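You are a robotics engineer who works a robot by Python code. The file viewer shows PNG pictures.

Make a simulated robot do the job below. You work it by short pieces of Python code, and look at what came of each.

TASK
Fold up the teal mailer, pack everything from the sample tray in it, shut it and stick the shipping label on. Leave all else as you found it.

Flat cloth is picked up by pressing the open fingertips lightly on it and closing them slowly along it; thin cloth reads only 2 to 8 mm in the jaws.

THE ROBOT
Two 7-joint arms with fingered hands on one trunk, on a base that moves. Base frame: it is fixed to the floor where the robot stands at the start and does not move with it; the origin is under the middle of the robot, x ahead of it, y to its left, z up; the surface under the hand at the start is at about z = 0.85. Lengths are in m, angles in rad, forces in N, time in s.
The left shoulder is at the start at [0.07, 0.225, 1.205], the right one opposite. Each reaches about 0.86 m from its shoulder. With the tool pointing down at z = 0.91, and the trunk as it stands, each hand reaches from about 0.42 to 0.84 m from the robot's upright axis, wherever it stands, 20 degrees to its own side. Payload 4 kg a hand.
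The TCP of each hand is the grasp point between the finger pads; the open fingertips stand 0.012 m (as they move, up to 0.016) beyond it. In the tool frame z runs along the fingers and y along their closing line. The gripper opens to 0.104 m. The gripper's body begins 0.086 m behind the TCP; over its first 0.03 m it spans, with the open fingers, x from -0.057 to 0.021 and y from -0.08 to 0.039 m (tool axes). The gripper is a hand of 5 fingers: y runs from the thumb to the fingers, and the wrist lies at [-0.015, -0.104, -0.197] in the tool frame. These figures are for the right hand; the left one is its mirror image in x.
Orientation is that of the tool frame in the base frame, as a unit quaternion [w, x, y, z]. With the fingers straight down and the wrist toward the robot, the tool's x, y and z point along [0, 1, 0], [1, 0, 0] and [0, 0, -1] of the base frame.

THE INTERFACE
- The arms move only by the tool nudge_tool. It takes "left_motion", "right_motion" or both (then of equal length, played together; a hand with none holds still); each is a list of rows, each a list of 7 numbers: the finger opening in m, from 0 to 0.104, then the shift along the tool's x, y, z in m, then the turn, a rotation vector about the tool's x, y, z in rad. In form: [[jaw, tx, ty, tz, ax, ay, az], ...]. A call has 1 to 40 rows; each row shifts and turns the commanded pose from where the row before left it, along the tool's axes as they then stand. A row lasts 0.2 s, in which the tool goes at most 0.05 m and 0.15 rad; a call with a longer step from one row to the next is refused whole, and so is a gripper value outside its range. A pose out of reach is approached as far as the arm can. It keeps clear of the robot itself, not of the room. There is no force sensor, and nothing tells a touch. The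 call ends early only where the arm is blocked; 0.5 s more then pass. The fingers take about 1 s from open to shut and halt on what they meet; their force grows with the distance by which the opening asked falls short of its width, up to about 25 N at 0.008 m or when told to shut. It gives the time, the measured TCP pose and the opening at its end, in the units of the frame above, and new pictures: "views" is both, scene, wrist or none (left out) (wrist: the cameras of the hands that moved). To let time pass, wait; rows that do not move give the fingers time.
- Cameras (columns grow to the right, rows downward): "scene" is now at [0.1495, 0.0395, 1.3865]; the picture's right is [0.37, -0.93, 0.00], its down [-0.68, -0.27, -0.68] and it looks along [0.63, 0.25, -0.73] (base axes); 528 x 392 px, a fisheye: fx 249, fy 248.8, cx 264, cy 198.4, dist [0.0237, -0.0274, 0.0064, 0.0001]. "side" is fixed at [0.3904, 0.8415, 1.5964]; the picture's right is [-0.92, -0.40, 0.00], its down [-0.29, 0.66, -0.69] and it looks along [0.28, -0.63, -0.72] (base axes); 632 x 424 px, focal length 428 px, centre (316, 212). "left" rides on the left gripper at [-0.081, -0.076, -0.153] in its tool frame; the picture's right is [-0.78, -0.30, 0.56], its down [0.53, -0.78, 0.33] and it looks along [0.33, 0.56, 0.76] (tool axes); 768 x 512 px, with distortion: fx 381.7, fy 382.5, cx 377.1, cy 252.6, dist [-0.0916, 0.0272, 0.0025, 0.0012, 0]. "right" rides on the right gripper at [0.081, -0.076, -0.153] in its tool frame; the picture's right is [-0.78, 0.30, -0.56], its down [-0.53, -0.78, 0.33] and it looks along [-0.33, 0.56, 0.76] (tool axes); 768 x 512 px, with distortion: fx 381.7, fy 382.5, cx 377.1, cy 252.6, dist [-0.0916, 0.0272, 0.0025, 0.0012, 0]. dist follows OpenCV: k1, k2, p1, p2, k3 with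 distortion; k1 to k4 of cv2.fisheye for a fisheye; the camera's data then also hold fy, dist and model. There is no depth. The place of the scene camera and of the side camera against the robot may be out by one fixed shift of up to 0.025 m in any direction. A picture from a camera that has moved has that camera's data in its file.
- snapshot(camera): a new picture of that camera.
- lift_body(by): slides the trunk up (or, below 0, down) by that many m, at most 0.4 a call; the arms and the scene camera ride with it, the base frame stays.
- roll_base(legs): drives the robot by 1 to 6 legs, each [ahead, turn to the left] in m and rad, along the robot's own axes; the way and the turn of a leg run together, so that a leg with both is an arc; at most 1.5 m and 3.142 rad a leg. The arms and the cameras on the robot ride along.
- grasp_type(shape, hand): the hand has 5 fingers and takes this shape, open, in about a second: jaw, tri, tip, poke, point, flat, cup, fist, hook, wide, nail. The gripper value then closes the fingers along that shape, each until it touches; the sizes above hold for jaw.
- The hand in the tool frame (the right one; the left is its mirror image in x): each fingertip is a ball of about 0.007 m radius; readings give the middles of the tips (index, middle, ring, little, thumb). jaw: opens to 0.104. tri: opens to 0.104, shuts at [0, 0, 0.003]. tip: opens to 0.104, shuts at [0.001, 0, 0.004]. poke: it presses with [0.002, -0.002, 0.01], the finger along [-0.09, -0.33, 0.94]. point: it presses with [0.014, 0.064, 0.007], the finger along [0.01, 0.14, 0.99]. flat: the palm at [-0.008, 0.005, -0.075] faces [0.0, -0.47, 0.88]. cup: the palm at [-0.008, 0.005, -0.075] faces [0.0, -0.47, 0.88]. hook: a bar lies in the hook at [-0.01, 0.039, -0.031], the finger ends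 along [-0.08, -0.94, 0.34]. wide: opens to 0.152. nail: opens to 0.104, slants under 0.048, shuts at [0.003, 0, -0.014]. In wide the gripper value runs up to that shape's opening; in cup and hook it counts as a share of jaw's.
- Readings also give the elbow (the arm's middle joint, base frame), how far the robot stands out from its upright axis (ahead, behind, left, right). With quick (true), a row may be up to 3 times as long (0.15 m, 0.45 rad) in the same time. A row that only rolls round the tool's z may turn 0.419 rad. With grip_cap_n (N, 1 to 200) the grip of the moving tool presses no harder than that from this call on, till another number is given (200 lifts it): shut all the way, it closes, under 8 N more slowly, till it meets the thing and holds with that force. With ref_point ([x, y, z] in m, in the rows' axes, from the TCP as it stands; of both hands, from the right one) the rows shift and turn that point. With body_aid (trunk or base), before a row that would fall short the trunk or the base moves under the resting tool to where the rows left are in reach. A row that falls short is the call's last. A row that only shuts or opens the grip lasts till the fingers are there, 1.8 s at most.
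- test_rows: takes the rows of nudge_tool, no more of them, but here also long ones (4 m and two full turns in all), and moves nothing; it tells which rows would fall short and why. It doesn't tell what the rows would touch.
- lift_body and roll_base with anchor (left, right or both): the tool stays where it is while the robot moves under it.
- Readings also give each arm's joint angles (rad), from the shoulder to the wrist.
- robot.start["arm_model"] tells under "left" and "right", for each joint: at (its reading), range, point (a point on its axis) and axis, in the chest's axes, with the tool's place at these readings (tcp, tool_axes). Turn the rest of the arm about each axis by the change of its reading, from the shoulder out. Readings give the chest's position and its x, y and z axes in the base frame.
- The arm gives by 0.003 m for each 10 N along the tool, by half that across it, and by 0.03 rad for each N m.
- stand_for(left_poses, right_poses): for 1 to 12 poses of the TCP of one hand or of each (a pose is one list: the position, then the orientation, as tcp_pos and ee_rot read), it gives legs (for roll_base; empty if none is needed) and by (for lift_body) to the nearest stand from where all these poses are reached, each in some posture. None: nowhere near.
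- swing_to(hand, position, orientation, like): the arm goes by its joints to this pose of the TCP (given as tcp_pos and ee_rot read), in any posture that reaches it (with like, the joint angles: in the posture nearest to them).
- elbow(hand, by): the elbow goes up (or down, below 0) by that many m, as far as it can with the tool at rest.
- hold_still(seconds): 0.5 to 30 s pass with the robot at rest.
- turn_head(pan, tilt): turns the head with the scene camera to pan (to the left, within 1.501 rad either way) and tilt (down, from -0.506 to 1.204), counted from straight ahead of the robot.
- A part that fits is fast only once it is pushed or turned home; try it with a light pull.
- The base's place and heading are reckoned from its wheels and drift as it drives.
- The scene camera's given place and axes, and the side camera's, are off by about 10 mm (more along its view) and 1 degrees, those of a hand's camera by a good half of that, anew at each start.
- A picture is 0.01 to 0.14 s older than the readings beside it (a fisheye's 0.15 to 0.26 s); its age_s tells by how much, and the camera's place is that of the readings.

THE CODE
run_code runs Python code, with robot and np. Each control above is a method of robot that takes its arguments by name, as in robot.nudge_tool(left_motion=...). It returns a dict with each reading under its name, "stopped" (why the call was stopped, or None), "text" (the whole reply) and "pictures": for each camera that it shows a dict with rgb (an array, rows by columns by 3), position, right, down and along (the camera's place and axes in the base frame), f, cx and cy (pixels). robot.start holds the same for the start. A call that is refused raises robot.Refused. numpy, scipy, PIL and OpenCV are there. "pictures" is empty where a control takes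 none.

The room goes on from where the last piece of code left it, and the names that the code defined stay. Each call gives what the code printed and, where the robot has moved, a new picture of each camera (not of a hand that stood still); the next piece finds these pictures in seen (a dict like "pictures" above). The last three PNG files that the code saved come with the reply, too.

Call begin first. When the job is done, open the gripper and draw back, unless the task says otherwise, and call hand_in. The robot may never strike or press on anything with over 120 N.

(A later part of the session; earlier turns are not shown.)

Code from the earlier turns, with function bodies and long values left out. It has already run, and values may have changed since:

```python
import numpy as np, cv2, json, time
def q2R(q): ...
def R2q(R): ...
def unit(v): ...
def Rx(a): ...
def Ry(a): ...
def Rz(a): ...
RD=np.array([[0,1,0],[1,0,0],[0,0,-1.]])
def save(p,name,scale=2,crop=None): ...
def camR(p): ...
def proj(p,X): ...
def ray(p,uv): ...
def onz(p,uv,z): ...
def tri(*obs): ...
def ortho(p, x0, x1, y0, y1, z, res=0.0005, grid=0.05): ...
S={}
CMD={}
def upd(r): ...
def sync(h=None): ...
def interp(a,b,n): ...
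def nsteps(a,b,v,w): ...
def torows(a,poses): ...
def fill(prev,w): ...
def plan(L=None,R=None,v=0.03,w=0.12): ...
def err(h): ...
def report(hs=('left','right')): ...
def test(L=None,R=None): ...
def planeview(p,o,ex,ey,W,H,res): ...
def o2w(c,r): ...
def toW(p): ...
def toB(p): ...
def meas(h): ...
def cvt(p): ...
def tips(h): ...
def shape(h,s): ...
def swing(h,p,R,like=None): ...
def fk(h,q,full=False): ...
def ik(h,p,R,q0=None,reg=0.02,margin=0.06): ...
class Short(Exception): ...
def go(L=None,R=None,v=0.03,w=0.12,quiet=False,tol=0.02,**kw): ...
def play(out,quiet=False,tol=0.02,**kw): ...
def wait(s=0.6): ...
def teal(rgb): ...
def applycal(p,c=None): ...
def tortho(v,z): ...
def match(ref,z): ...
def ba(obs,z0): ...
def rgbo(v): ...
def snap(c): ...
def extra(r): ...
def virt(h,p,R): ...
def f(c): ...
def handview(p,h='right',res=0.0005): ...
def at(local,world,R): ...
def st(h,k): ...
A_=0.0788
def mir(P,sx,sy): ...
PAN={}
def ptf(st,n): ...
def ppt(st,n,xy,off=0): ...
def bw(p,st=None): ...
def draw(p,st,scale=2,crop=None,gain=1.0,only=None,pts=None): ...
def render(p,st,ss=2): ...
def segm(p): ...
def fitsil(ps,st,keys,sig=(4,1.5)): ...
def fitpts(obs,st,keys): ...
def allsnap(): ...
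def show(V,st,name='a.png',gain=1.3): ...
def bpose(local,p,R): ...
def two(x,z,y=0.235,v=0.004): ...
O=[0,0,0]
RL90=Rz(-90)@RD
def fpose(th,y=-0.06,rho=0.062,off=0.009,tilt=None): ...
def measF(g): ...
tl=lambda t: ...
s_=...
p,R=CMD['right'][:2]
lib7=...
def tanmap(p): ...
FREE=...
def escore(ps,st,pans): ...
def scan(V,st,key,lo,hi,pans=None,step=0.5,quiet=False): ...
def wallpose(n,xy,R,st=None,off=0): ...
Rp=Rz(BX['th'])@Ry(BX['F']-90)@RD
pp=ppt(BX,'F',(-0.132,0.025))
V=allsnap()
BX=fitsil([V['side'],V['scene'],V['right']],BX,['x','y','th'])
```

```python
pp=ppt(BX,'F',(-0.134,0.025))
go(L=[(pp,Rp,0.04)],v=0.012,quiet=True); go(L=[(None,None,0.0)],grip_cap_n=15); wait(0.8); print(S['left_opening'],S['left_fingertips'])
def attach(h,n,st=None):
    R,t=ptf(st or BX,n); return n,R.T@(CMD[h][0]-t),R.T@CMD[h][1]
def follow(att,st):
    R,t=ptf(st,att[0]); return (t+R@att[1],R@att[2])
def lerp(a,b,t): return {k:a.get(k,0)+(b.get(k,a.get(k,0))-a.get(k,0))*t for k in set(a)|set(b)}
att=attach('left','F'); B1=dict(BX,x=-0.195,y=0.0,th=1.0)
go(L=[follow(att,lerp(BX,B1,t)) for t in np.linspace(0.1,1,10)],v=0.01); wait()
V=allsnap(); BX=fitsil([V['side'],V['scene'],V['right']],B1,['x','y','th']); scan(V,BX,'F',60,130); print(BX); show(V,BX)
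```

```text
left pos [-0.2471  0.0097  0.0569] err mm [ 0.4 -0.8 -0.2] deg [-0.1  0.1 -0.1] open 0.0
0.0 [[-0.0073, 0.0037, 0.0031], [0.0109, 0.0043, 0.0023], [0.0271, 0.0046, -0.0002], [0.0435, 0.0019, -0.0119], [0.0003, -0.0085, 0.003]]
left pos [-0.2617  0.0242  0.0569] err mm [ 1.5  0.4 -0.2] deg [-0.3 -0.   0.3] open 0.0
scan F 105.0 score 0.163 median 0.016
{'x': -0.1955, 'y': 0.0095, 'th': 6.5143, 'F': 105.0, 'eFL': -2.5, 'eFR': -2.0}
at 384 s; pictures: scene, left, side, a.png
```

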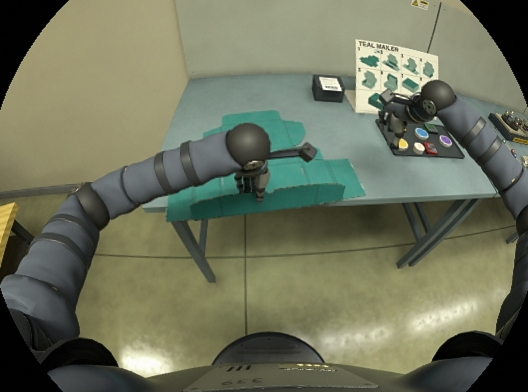

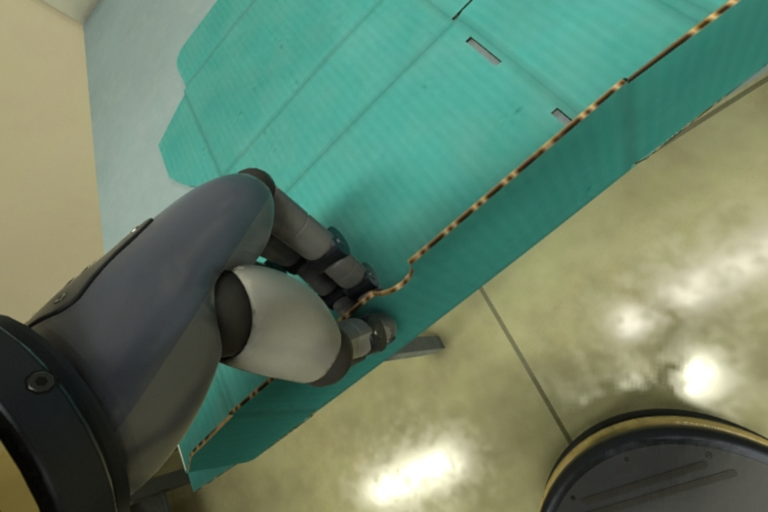

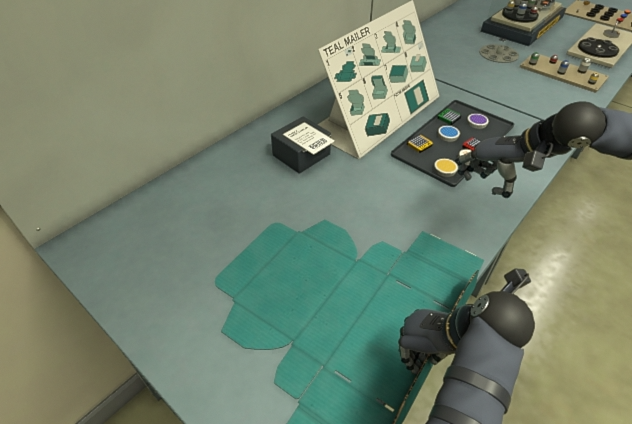

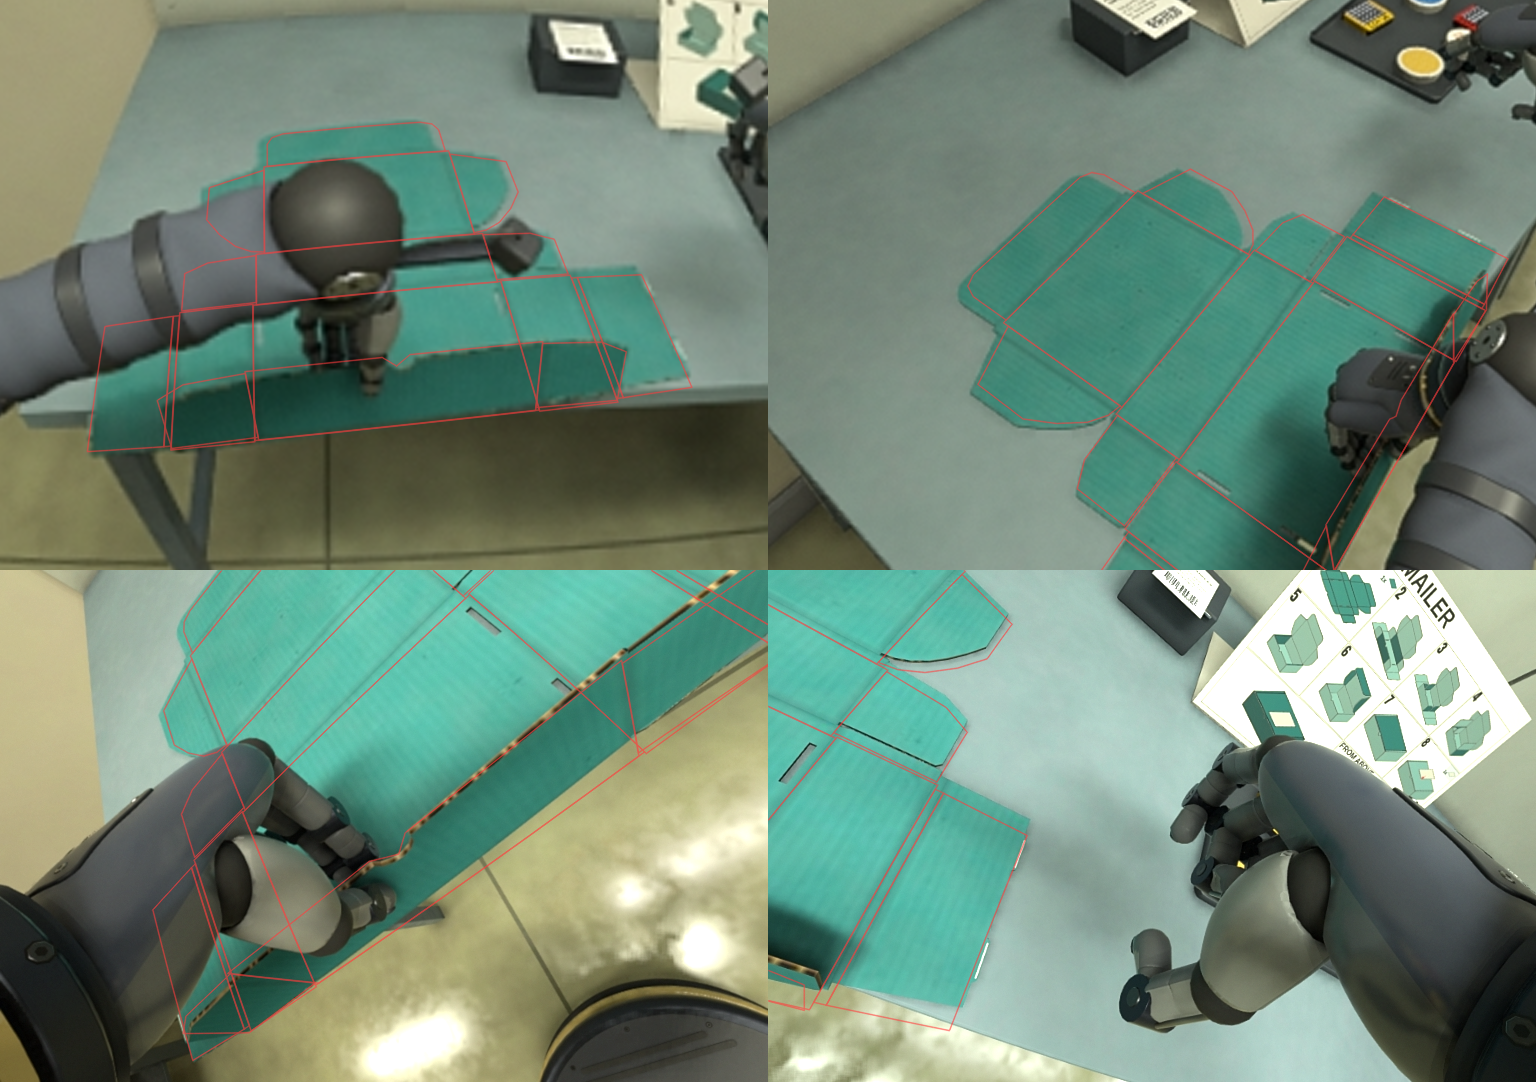

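```python
def refit(V,st,cams=('side','scene','left','right'),keys=('x','y','th'),sig=(10,10,4,1.5)):
    return fitsil([V[c] for c in cams],st,list(keys),sig=sig)
BX=refit(V,BX,('side','scene','right')); scan(V,BX,'F',60,130); print(BX)
shape('right','jaw')
Rp=Rz(BX['th'])@Ry(11)@RD
pr=ppt(BX,'F',(-0.134,-0.10))
print(CMD['left'][0],pr)
# left regrips further left so that the two cameras are clear of each other
go(L=[(None,None,0.04)],quiet=True); wait(); V=allsnap(); BX=refit(V,BX,('side','scene','right')); scan(V,BX,'F',60,130); print(BX)
Rp=Rz(BX['th'])@Ry(BX['F']-90)@RD
pl=ppt(BX,'F',(-0.134,0.112)); pr=ppt(BX,'F',(-0.134,-0.112))
go(L=[(pl,Rp,0.04)],v=0.015,quiet=True)
go(R=[(pr+[0,0,0.07],Rp,0.04)],quiet=True); go(R=[(pr,Rp,0.04)],v=0.015,quiet=True)
go(L=[(None,None,0)],R=[(None,None,0)],grip_cap_n=15); wait()
V=allsnap(); show(V,BX)
```

```text
scan F 99.0 score 0.261 median 0.016
{'x': -0.1908, 'y': 0.01, 'th': 8.5665, 'F': 99.0, 'eFL': -2.5, 'eFR': -2.0}
[-0.2632  0.0238  0.0571] [-0.2453 -0.0993  0.0575]
scan F 98.0 score 0.290 median 0.013
{'x': -0.1914, 'y': 0.0104, 'th': 8.485, 'F': 98.0, 'eFL': -2.5, 'eFR': -2.0}
left pos [-0.2788  0.1105  0.0569] err mm [-0.5 -0.2 -0.8] deg [-0.2  0.   0.1] open 0.0002
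right pos [-0.2458 -0.1107  0.056 ] err mm [-0.6  0.2 -1.7] deg [-0.1  0.  -0. ] open 0.0002
at 395 s; pictures: scene, right, left, side, a.png
```

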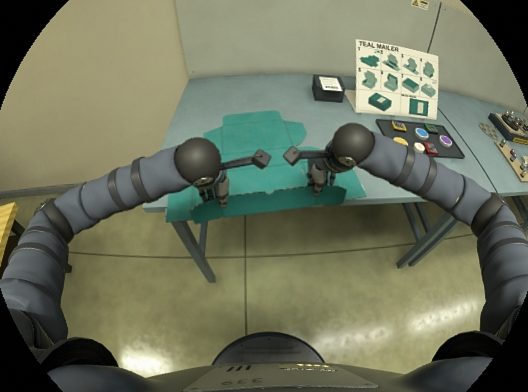

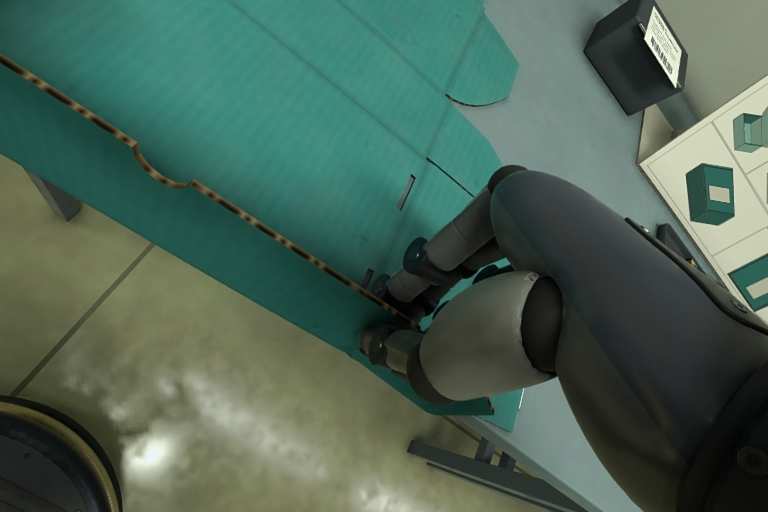

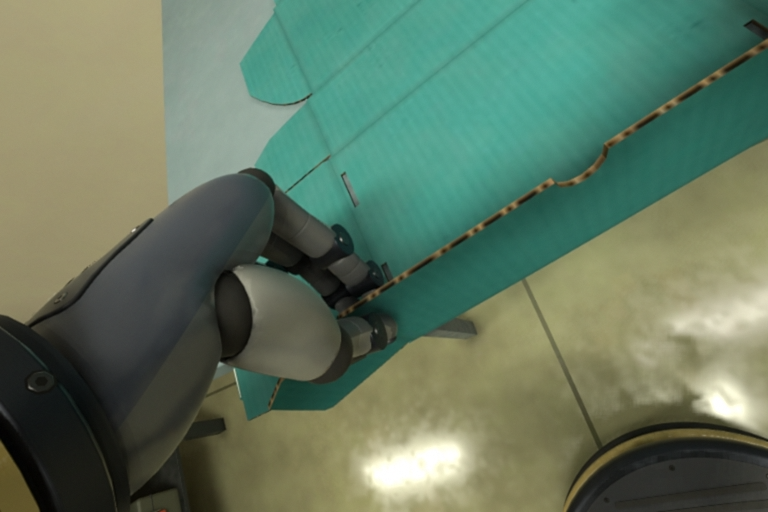

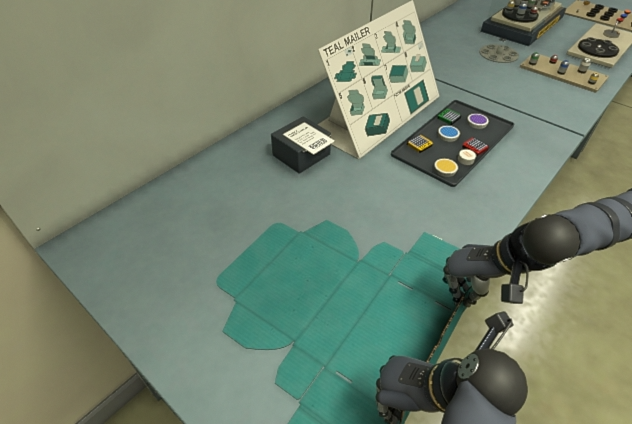

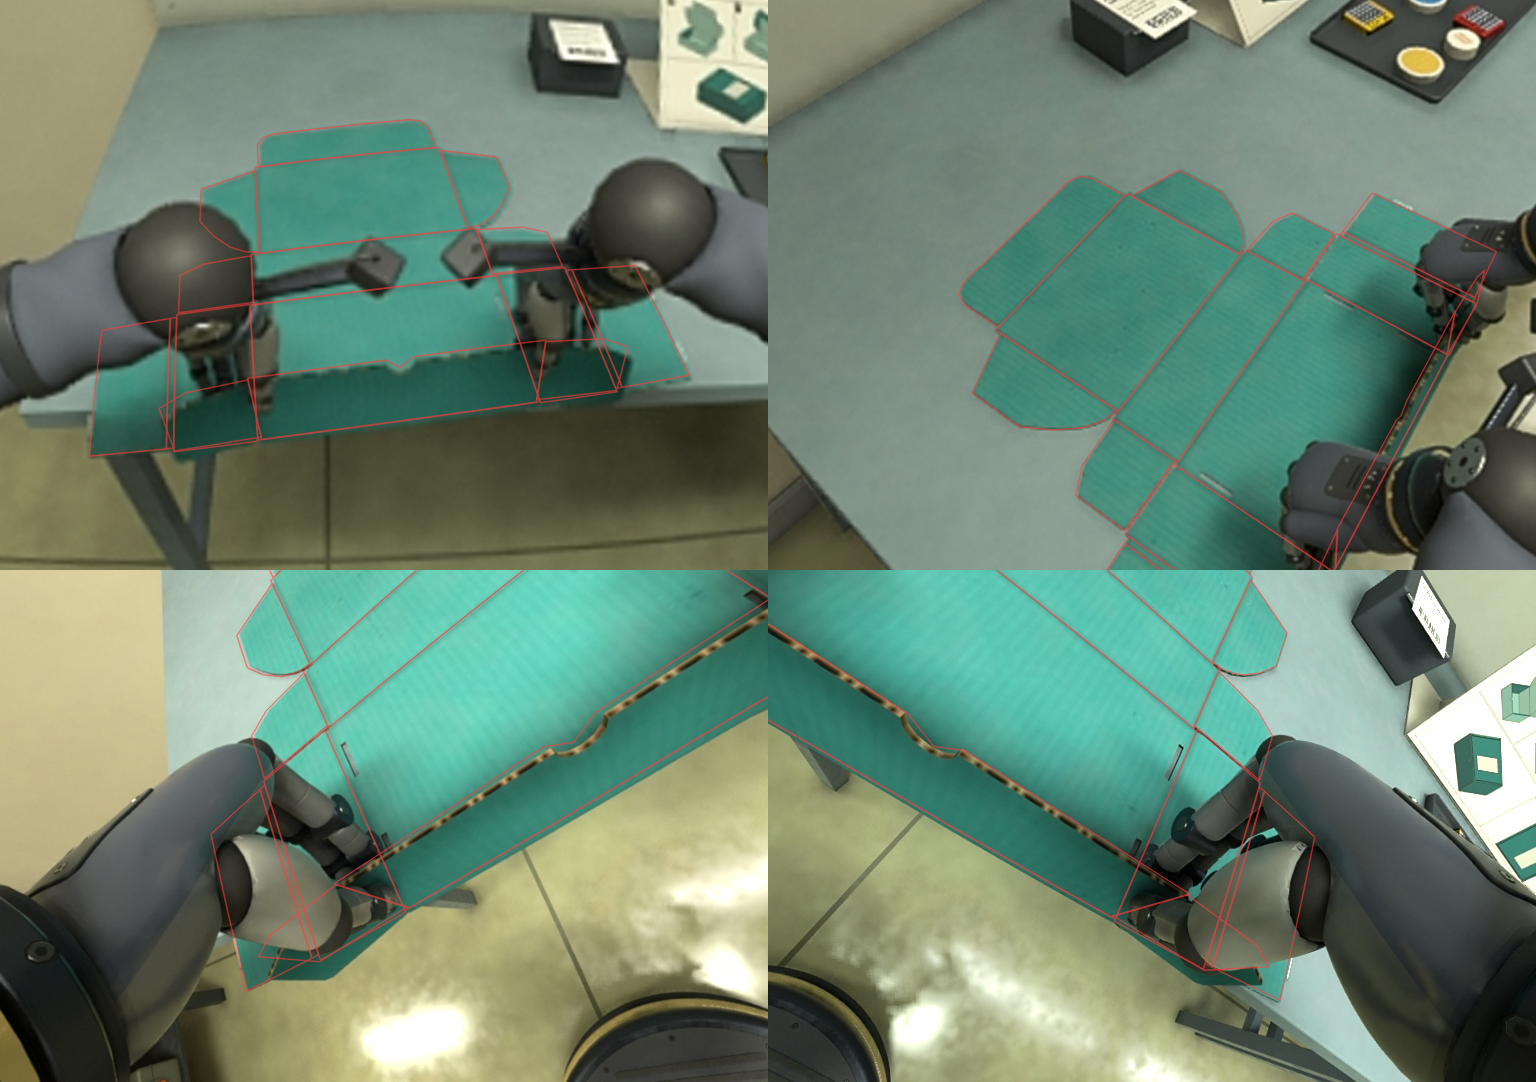

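```python
aL=attach('left','F'); aR=attach('right','F'); B1=dict(BX,x=-0.197,y=-0.005,th=0.5)
T=np.linspace(0.1,1,10)
go(L=[follow(aL,lerp(BX,B1,t)) for t in T],R=[follow(aR,lerp(BX,B1,t)) for t in T],v=0.01); wait()
go(L=[(None,None,0.04)],R=[(None,None,0.04)],quiet=True); wait()
go(R=[(CMD['right'][0]+[0,0,0.06],None),([-0.15,-0.25,0.15],Rz(30)@RD)],quiet=True)
V=allsnap(); BX=refit(V,B1,('side','scene','right')); scan(V,BX,'F',60,130); scan(V,BX,'eFL',-30,30); scan(V,BX,'eFR',-30,30); print(BX); show(V,BX)
for a in(0,20,35): print(a,ik('right',bw([0.105,-0.06,0.014]),Ry(a)@Rz(90)@RD))
for th_,al in((0,11),(25,20),(55,35)):
    t=np.radians(th_); Bt=dict(BX,ty=th_,x=BX['x']+A_*(1-np.cos(t)),z=A_*np.sin(t),F=90+al-th_); p=ppt(Bt,'F',(-0.134,0.03)); print(p,ik('left',p,Ry(al)@RD))
```

```text
left pos [-0.2701  0.1061  0.0573] err mm [-1.  -0.3 -0.4] deg [-0.   0.1  0.3] open 0.0002
right pos [-0.2674 -0.1191  0.0561] err mm [-0.2 -1.5 -1.6] deg [ 0.1 -0.3  0.1] open 0.0002
scan F 97.0 score 0.326 median 0.009
scan eFL -3.5 score 0.076 median 0.026
scan eFR -1.5 score 0.242 median 0.021
{'x': -0.2002, 'y': -0.0038, 'th': 0.6084, 'F': 97.0, 'eFL': -3.5, 'eFR': -1.5}
0 (array([ 1.2308,  0.0504, -0.9337,  0.3755,  1.5267, -1.3384, -1.4443]), np.float64(0.00024187648589277434), np.float64(0.07704111497079694))
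20 (array([ 1.3042, -0.0359, -0.9566,  0.1274,  1.5987, -1.4608, -1.3974]), np.float64(0.028462707127771675), np.float64(9.118231273249018))
35 (array([ 1.3053, -0.0169, -1.139 ,  0.1278,  1.8216, -1.5281, -1.267 ]), np.float64(0.05098440752686077), np.float64(16.29133365765186))
[-0.2688  0.0255  0.0572] (array([ 1.0937,  0.3996, -1.2909,  1.8643,  0.7228, -1.6607,  1.3106]), np.float64(5.077396281107741e-06), np.float64(0.0020641132226126412))
[-0.2457  0.0256  0.1215] (array([ 1.228 ,  0.3364, -1.176 ,  1.683 ,  0.9804, -1.7643,  1.1779]), np.float64(9.799219110396279e-06), np.float64(0.0047812105855052625))
[-0.1805  0.0261  0.1773] (array([ 1.3949,  0.1243, -1.0646,  1.0608,  1.137 , -1.868 ,  0.8286]), np.float64(3.79303973070443e-05), np.float64(0.01431902819729561))
at 403 s; pictures: scene, right, left, side, a.png
```

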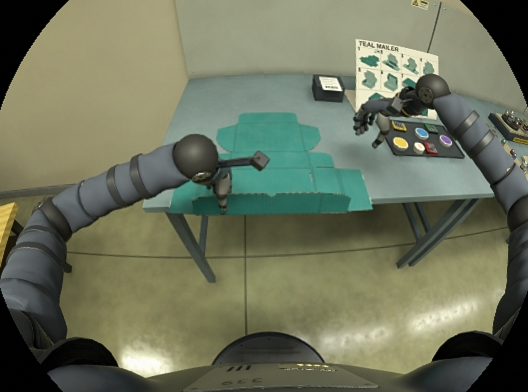

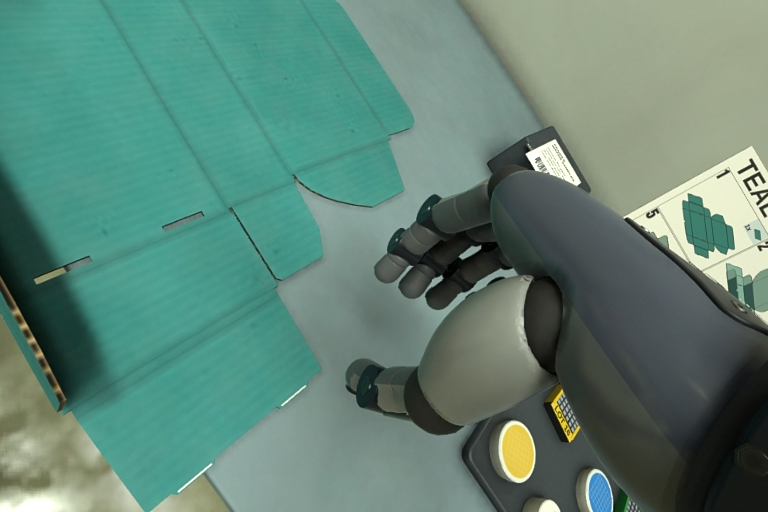

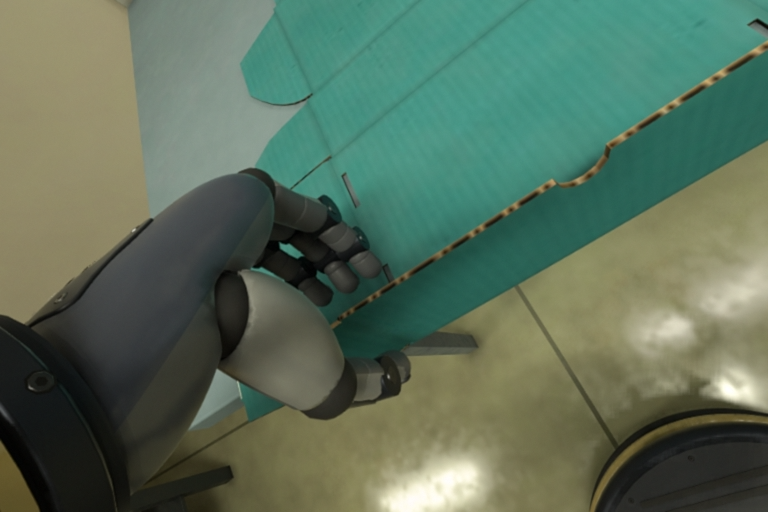

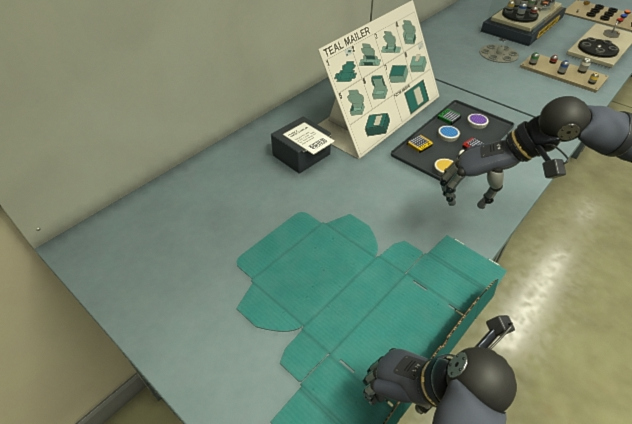

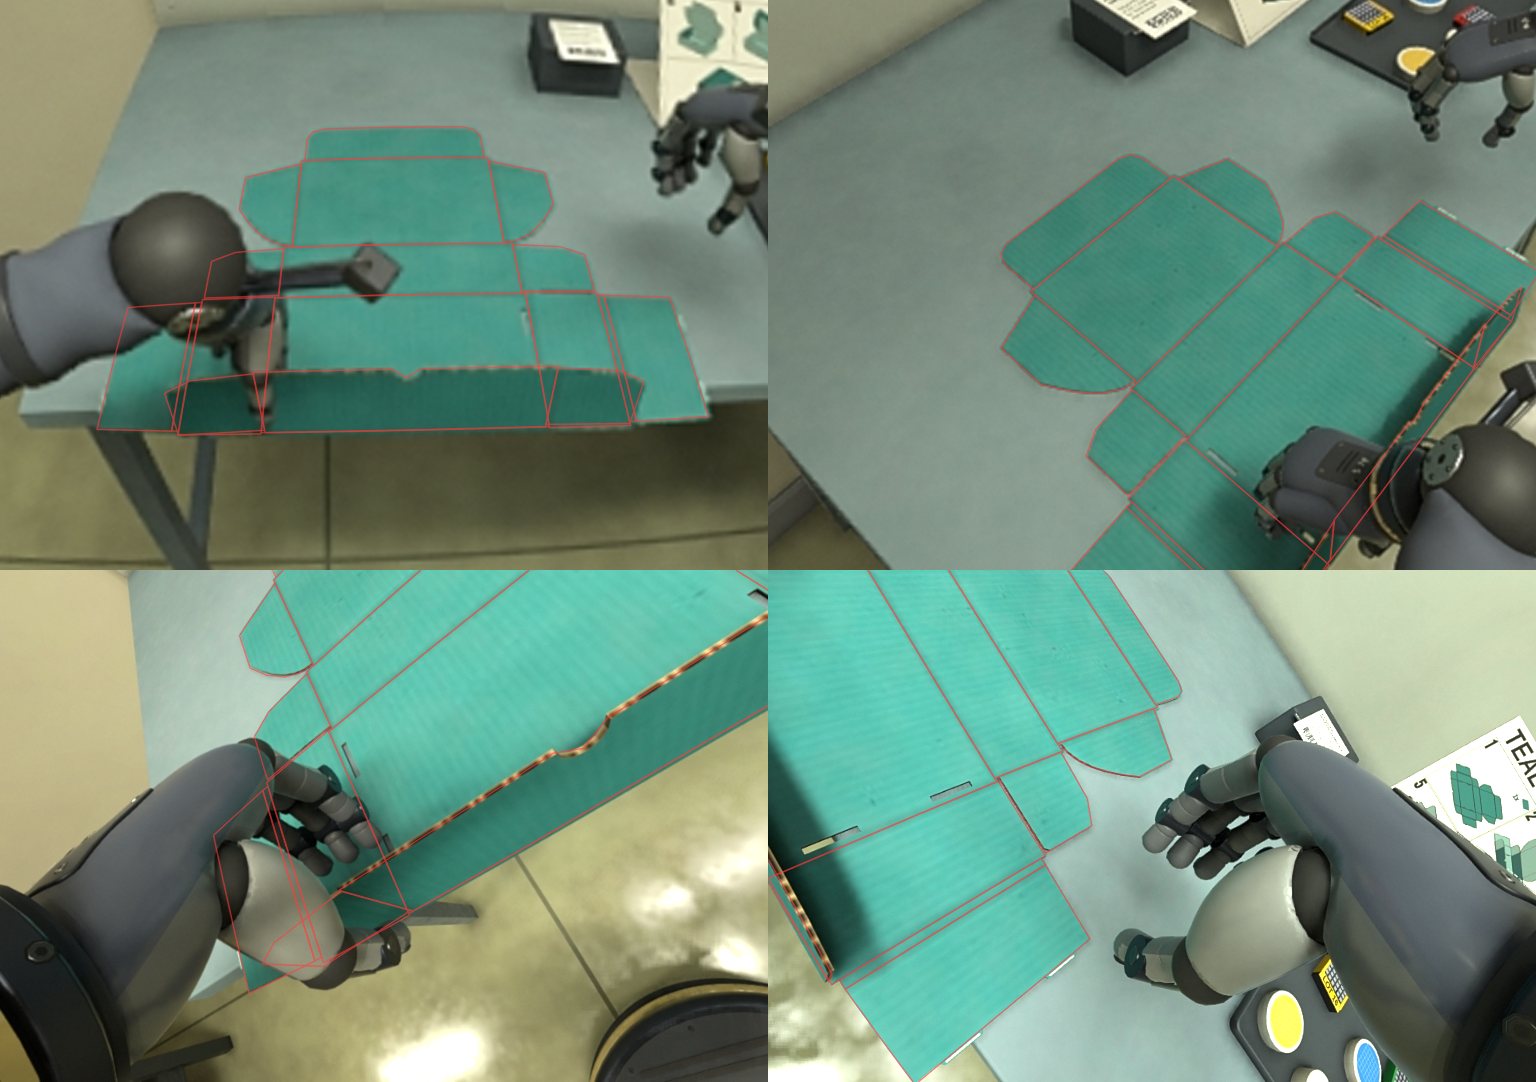

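```python
lib8=r'''
def _cap(a,b,r,tag):
    a=np.array(a,float);b=np.array(b,float); n=max(2,int(np.linalg.norm(b-a)/0.006)+1); return [(p,r,tag) for p in np.linspace(a,b,n)]
_HM={}
def handmodel(shape,j):
    key=(shape,round(j,3))
    if key in _HM: return _HM[key]
    I=lambda a,b,c:tuple(np.interp(j,[0,0.05,0.104],[a[i],b[i],c[i]]) for i in(0,1))
    curl=[(0.033,-0.035),(0.004,-0.035),(-0.004,-0.048)]
    ix=[I((.024,-.029),(.049,-.03),(.047,-.03)),I((.014,-.006),(.044,-.005),(.055,-.008)),I((.006,.004),(.032,.0035),(.058,.003))]
    md=[I((.033,-.034),(.055,-.04),(.062,-.042)),I((.016,-.008),(.046,-.01),(.064,-.014)),ix[2]]
    th=[I((-.036,-.044),(-.042,-.048),(-.043,-.048)),I((-.02,-.014),(-.04,-.014),(-.054,-.015)),I((-.007,.003),(-.033,.003),(-.059,.002))]
    xs=[0.004,-0.011,-0.028,-0.043]; dz=[0,0,-0.004,-0.016]; tx=[0,0,0]; F=[ix,md,md,md]
    if shape=='tri': F=[ix,md,curl,curl]
    if shape in('tip','nail','poke','point','fist'): F=[ix,curl,curl,curl]; dz=[0,0,-0.006,-0.012]
    if shape=='nail' and j<0.06:
        t=min(j/0.048,1); L=lambda a,b:(a[0]+(b[0]-a[0])*t,a[1]+(b[1]-a[1])*t)
        F[0]=[L((.041,-.031),(.062,-.04)),L((.023,-.013),(.049,-.018)),L((.005,-.014),(.031,-.014))]
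        th=[L((-.042,-.05),(-.045,-.053)),L((-.027,-.018),(-.053,-.019)),L((-.007,-.014),(-.032,-.014))]
    if shape=='poke': F[0]=[(.023,-.031),(.011,-.007),(.001,.003)]; th=[(-.045,-.053),(-.02,-.023),(-.002,-.041)]; tx=[0,.006,.006]
    if shape=='point': F[0]=[(.05,-.029),(.057,-.007),(.061,.002)]; xs[0]=0.012; th=[(-.017,-.042),(.014,-.019),(.032,-.026)]; tx=[.012,.018,.018]
    if shape=='fist': F[0]=curl; th=[(-.028,-.042),(0,-.012),(.017,-.018)]; tx=[.012,.018,.02]
    if shape=='wide': F=[[(.063,-.045),(.077,-.025),(.083,-.0135)]]+[[(.068,-.06),(.08,-.03),(.083,-.013)]]*3; th=[(-.037,-.053),(-.066,-.027),(-.083,-.0147)]; dz=[0,0,-.005,-.022]
    if shape=='flat':
        F=[[(.07,-.043),(.084,-.029),(.093,-.021)],[(.075,-.048),(.095,-.03),(.1065,-.02)],[(.07,-.05),(.088,-.034),(.098,-.0246)],[(.055,-.055),(.067,-.044),(.075,-.036)]]; dz=[0]*4; xs=[.011,-.0105,-.033,-.055]; th=[(.012,-.075),(.04,-.055),(.057,-.047)]; tx=[.028,.036,.041]
    out=[]
    for k,(f,nm) in enumerate(zip(F,['index','middle','ring','little'])):
        P=[([0.008,-0.011,-0.028,-0.045][k],0.034,-0.078+dz[k]*0.3)]+[(xs[k],y,z+dz[k]) for y,z in f]
        out+=_cap(P[0],P[1],0.0085,nm)+_cap(P[1],P[2],0.008,nm)+_cap(P[2],P[3],0.007,nm+'tip')
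    P=[(0.002,-0.027,-0.092)]+[(x,y,z) for x,(y,z) in zip(tx,th)]
    out+=_cap(P[0],(np.array(P[0])*0.3+np.array(P[1])*0.7),0.016,'thenar')+_cap(P[1],P[2],0.0095,'thumb')+_cap(P[2],P[3],0.0075,'thumbtip')
    for x in(0.004,-0.016,-0.04): out+=_cap((x,0.026,-0.085),(x*0.7-0.004,-0.04,-0.125),0.016,'palm')
    out+=_cap((-0.015,-0.06,-0.14),(-0.015,-0.09,-0.18),0.036,'flange')+[(np.array([-0.015,-0.104,-0.197]),0.047,'wrist')]
    out+=[(np.array([0.085,-0.082,-0.162]),0.023,'camera')]+_cap((0.085,-0.082,-0.162),(0.0,-0.075,-0.165),0.012,'bracket')
    _HM[key]=(np.array([o[0] for o in out]),np.array([o[1] for o in out]),np.array([o[2] for o in out])); return _HM[key]
def handpts(h,shape,p,R,j):
    P,r,t=handmodel(shape,j); P=P*[-1,1,1] if h=='left' else P
    return np.array(p)+P@R.T,r,t
from matplotlib.path import Path as _Path
def pandist(st,n,X):
    R,t=ptf(st,n); L=(X-t)@R; V=np.array(PAN[n][3]); a=V; b=np.roll(V,-1,0); e=b-a
    u=np.clip(((L[:,None,:2]-a)*e).sum(2)/(e*e).sum(1),0,1); d=np.linalg.norm(L[:,None,:2]-a-u[...,None]*e,axis=2).min(1)
    d[_Path(V).contains_points(L[:,:2])]=0
    return np.hypot(d,L[:,2]+0.001)-0.001
def clear(h,shape,pose,j,st,lim=0.004,skip=()):
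    X,r,t=handpts(h,shape,pose[0],pose[1],j); res=[]
    for n in list(PAN)+['table']:
        if n in skip: continue
        d=(pandist(st,n,X) if n!='table' else np.where((X[:,0]>-0.25-r)&(X[:,1]<0.37+r),X[:,2]-0.001,1))-r
        for tag in sorted(set(t[d<lim])): res.append('%s-%s %.0f'%(tag,n,1000*d[t==tag].min()))
    return res
def hh(a,b):
    X,r,t=handpts('left',*a); Y,s,u=handpts('right',*b); D=np.linalg.norm(X[:,None]-Y,axis=2)-r[:,None]-s; i,k=np.unravel_index(D.argmin(),D.shape); return '%s/%s %.0f'%(t[i],u[k],D.min()*1000)
'''
try:
    import matplotlib
except Exception as e:
    lib8=lib8.replace("from matplotlib.path import Path as _Path","").replace("d[_Path(V).contains_points(L[:,:2])]=0","d[(((a[:,1]>L[:,1:2])!=(b[:,1]>L[:,1:2]))&(L[:,:1]<a[:,0]+(L[:,1:2]-a[:,1])*e[:,0]/np.where(e[:,1]==0,1e-12,e[:,1]))).sum(1)%2==1]=0")
open('lib8.py','w').write(lib8); exec(lib8)
go(L=[(CMD['left'][0]+[0,0,0.07],None)],quiet=True)
r=upd(robot.roll_base(legs=[[0.11,0]])); wait(); sync(); print(toW(S['robot x, y, heading'][:2]+[0.85]))
V=allsnap(); BX=refit(V,BX); scan(V,BX,'F',60,130); print(BX)
def lifted(th_,F=None):
    t=np.radians(th_); o=bw([A_*(1-np.cos(t)),0,0]); return dict(BX,ty=th_,B=th_,x=o[0],y=o[1],z=A_*np.sin(t),F=BX['F'] if F is None else F)
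Rh=Ry(15)@Rz(90)@RD
hold=bpose([0,0,0.003],[0.103,-0.05,0.0105],Rh); print(ik('right',*hold))
for th_,al in((0,0),(25,10),(45,20),(55,25)):
    Bt=lifted(th_); p=ppt(Bt,'F',(-0.134,0.03)); Rr=Rz(BX['th'])@Ry(al+BX['F']-90)@RD
    print(th_,ik('left',p,Rr),clear('right','tip',hold,0.104,Bt,0.01),hh(('jaw',p,Rr,0),('tip',*hold,0.104)))
```

```text
[-0.6535 -0.0004  0.    ]
scan F 97.5 score 0.246 median 0.010
{'x': -0.2011, 'y': -0.0048, 'th': 0.5716, 'F': 97.5, 'eFL': -3.5, 'eFR': -1.5}
(array([ 1.0511,  0.2957, -1.0343,  0.9983,  1.639 , -1.4459, -0.9815]), np.float64(4.2495411471723195e-05), np.float64(0.017016180535410128))
0 (array([ 0.9998,  0.4143, -1.3933,  2.2567,  0.58  , -1.8914,  1.5961]), np.float64(1.0317750641593242e-05), np.float64(0.005046954415268662)) ['indextip-B 2', 'thumbtip-B 1', 'thumbtip-eBR 6', 'indextip-table 4', 'thumbtip-table 3'] index/palm 136
25 (array([ 1.1539,  0.3979, -1.2198,  2.0828,  0.9504, -1.893 ,  1.4766]), np.float64(6.29710513088628e-06), np.float64(0.00257671259915748)) ['indextip-B 2', 'thumbtip-B 1', 'thumbtip-eBR 6', 'indextip-table 4', 'thumbtip-table 3'] index/palm 113
45 (array([ 1.2412,  0.3485, -1.1333,  1.7925,  1.15  , -1.8979,  1.2914]), np.float64(7.355711007906605e-06), np.float64(0.003775479520806059)) ['indextip-B 2', 'thumbtip-B 1', 'thumbtip-eBR 6', 'indextip-table 4', 'thumbtip-table 3'] index/palm 88
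55 (array([ 1.2734,  0.3024, -1.1051,  1.6086,  1.2033, -1.9116,  1.1787]), np.float64(1.1454262705475508e-05), np.float64(0.005431931791372568)) ['camera-F 6', 'indextip-B 2', 'thumbtip-B 1', 'camera-eFR 5', 'thumbtip-eBR 6', 'indextip-table 4', 'thumbtip-table 3'] index/palm 76
at 406 s; pictures: scene, right, left, side
```

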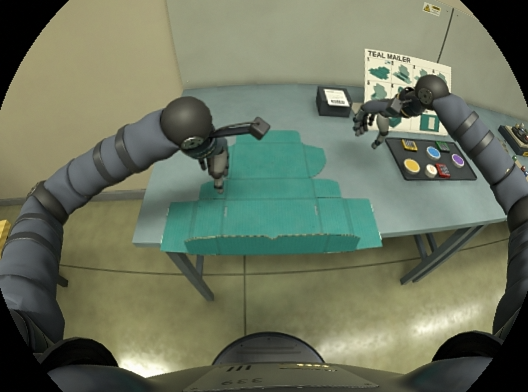

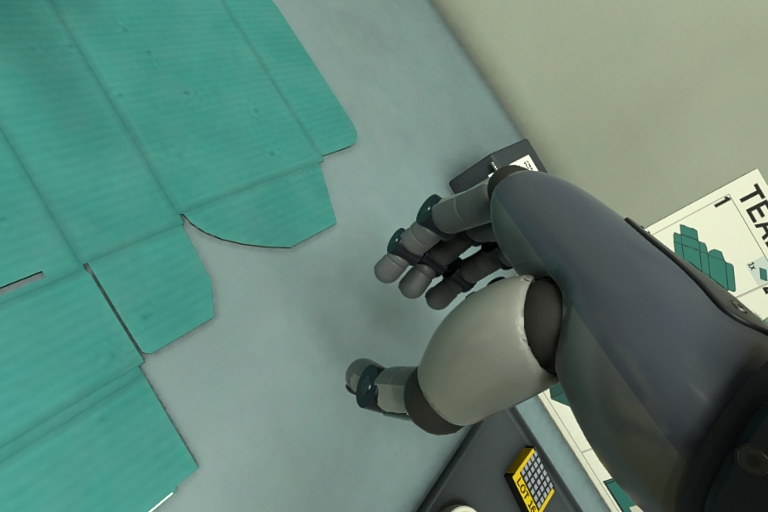

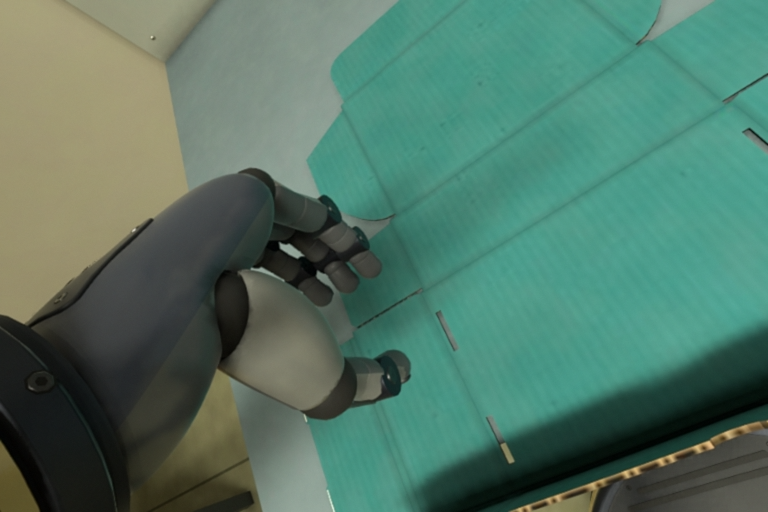

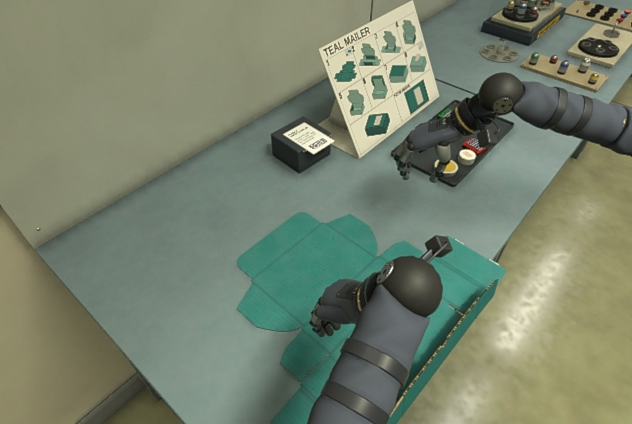

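```python
shape('right','tip')
Rh=Ry(22)@Rz(90)@RD
go(R=[bpose([0,0,0.003],[0.103,-0.05,0.07],Rh)],quiet=True)
go(R=[bpose([0,0,0.003],[0.103,-0.05,0.0075],Rh)],v=0.006); print(tips('right')[[0,4]])
pp=ppt(BX,'F',(-0.138,0.03)); Rr=Rz(BX['th'])@Ry(-5)@RD
go(L=[(pp+[0,0,0.07],Rr,0.04)],quiet=True); go(L=[(pp,Rr,0.04)],v=0.012,quiet=True); go(L=[(None,None,0)],grip_cap_n=15,quiet=True); wait()
def lp(th_): return (ppt(lifted(th_,F=BX['F']-th_*0.2),'F',(-0.138,0.03)),Rz(BX['th'])@Ry(-5+th_*0.6)@RD)
go(L=[lp(t) for t in range(5,26,5)],v=0.008); wait()
V=allsnap(); show(V,lifted(25,BX['F']-5)); report()
```

```text
right pos [-0.096  -0.053   0.0112] err mm [0.5 0.8 0.9] deg [-0. -0. -0.] open 0.0985
[[-0.0993  0.0048  0.0094]
 [-0.0961 -0.1132  0.0103]]
left pos [-0.2373  0.0251  0.1218] err mm [ 0.8  0.3 -0.3] deg [-0.1 -0.1 -0.3] open 0.0
left pos [-0.2374  0.0249  0.1217] err mm [ 0.7  0.  -0.4] deg [ 0.  -0.2 -0.3] open 0.0
right pos [-0.0941 -0.0547  0.0124] err mm [ 2.4 -1.   2.1] deg [-0.5 -0.2 -0.2] open 0.0941
at 423 s; pictures: scene, right, left, side, a.png
```

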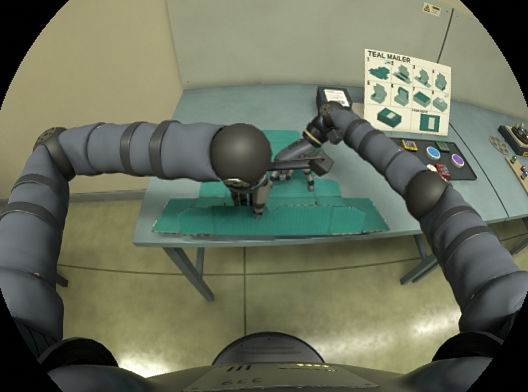

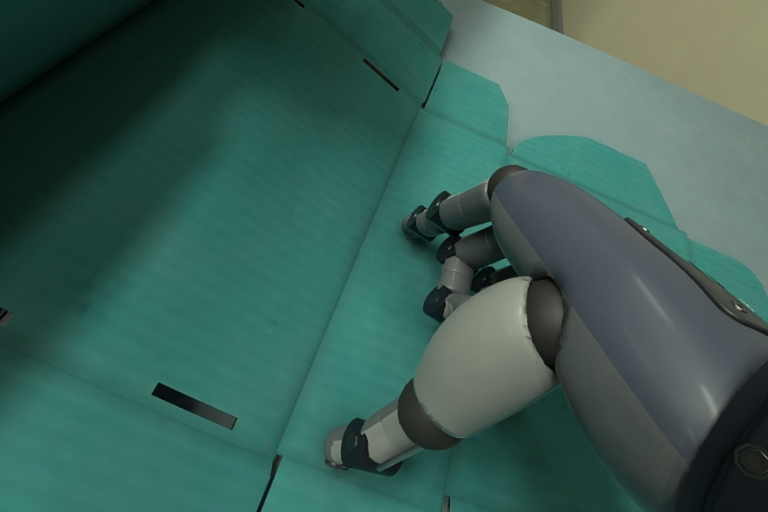

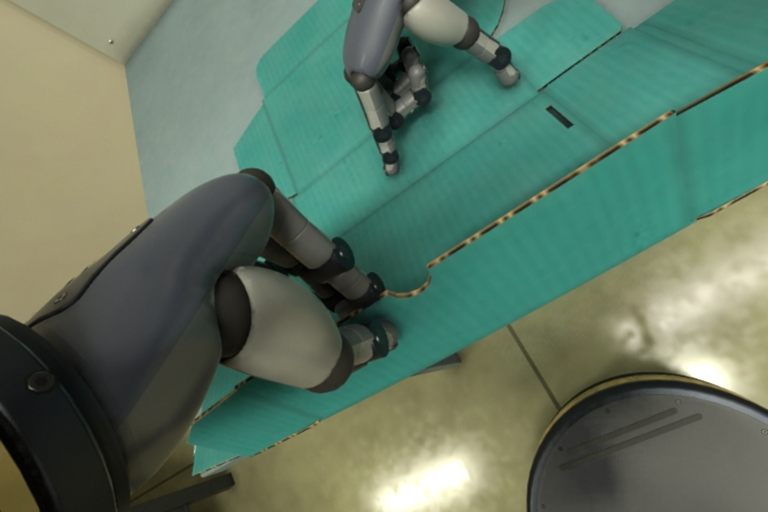

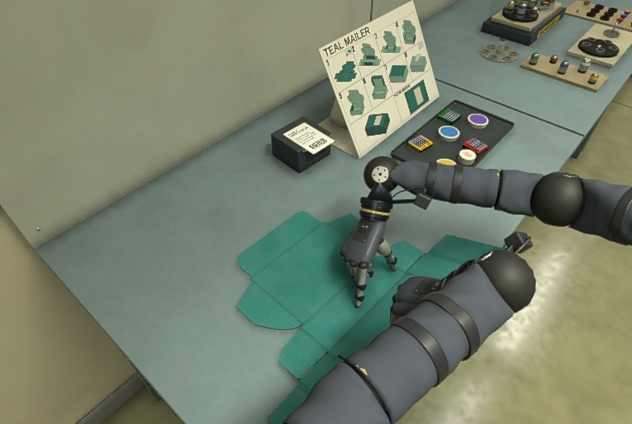

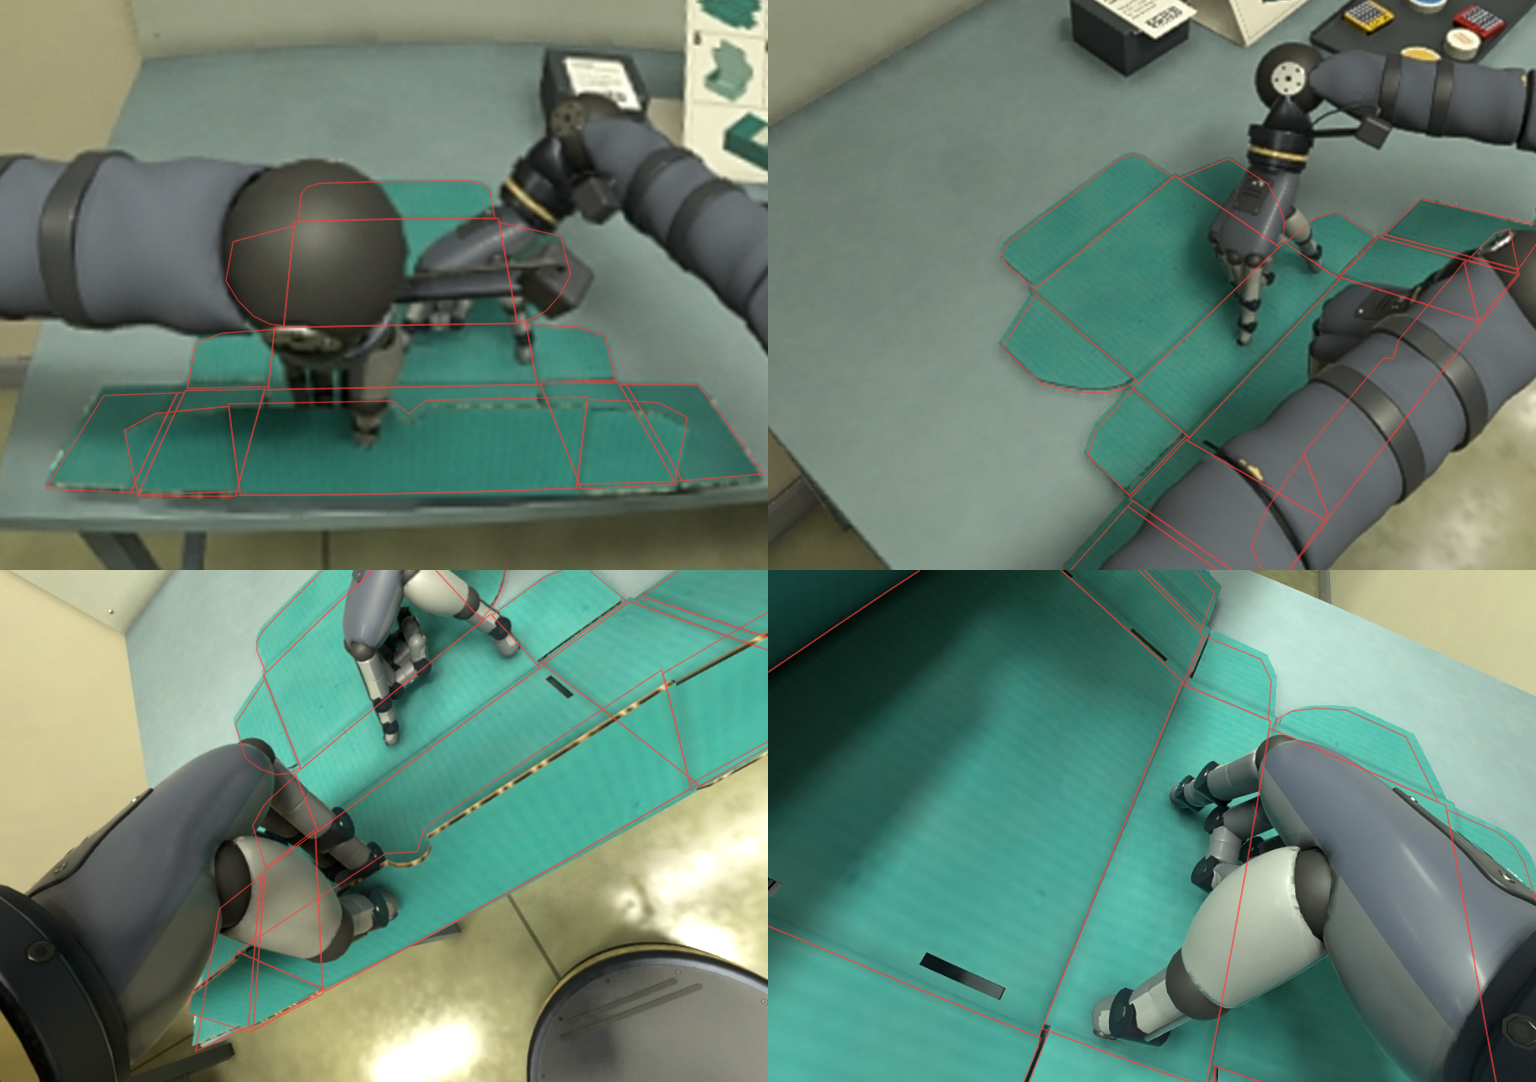

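```python
for t in(55,62,68): print(t,clear('right','tip',CMD['right'],0.104,lifted(t,BX['F']-t*0.2),0.012,skip=('B','table','eBR')),hh(('jaw',*lp(t),0),('tip',*CMD['right'])),ik('left',*lp(t))[0])
go(L=[lp(t) for t in range(30,63,4)],v=0.008); wait()
V=allsnap(); Bt=lifted(62,BX['F']-12); show(V,Bt); report()
```

```text
55 [] index/palm 98 [ 1.5097  0.3854 -1.3916  1.6824  1.3795 -1.6903  1.2887]
62 ['camera-F 2', 'camera-eFR 1'] index/palm 90 [ 1.5059  0.341  -1.364   1.5282  1.4227 -1.7218  1.1829]
68 ['bracket-F 2', 'camera-F -9', 'bracket-eFR -3', 'camera-eFR -14'] index/palm 83 [ 1.5027  0.2931 -1.3435  1.3812  1.4479 -1.7523  1.0886]
left pos [-0.1454  0.0264  0.1751] err mm [1.5 0.7 0.8] deg [-0.4  0.3 -0.4] open 0.0
left pos [-0.1453  0.0265  0.175 ] err mm [1.6 0.7 0.7] deg [-0.3  0.1 -0.3] open 0.0
right pos [-0.0953 -0.0547  0.0118] err mm [ 1.2 -0.9  1.5] deg [-0.5 -0.2 -0.1] open 0.0939
at 430 s; pictures: scene, left, side, a.png
```

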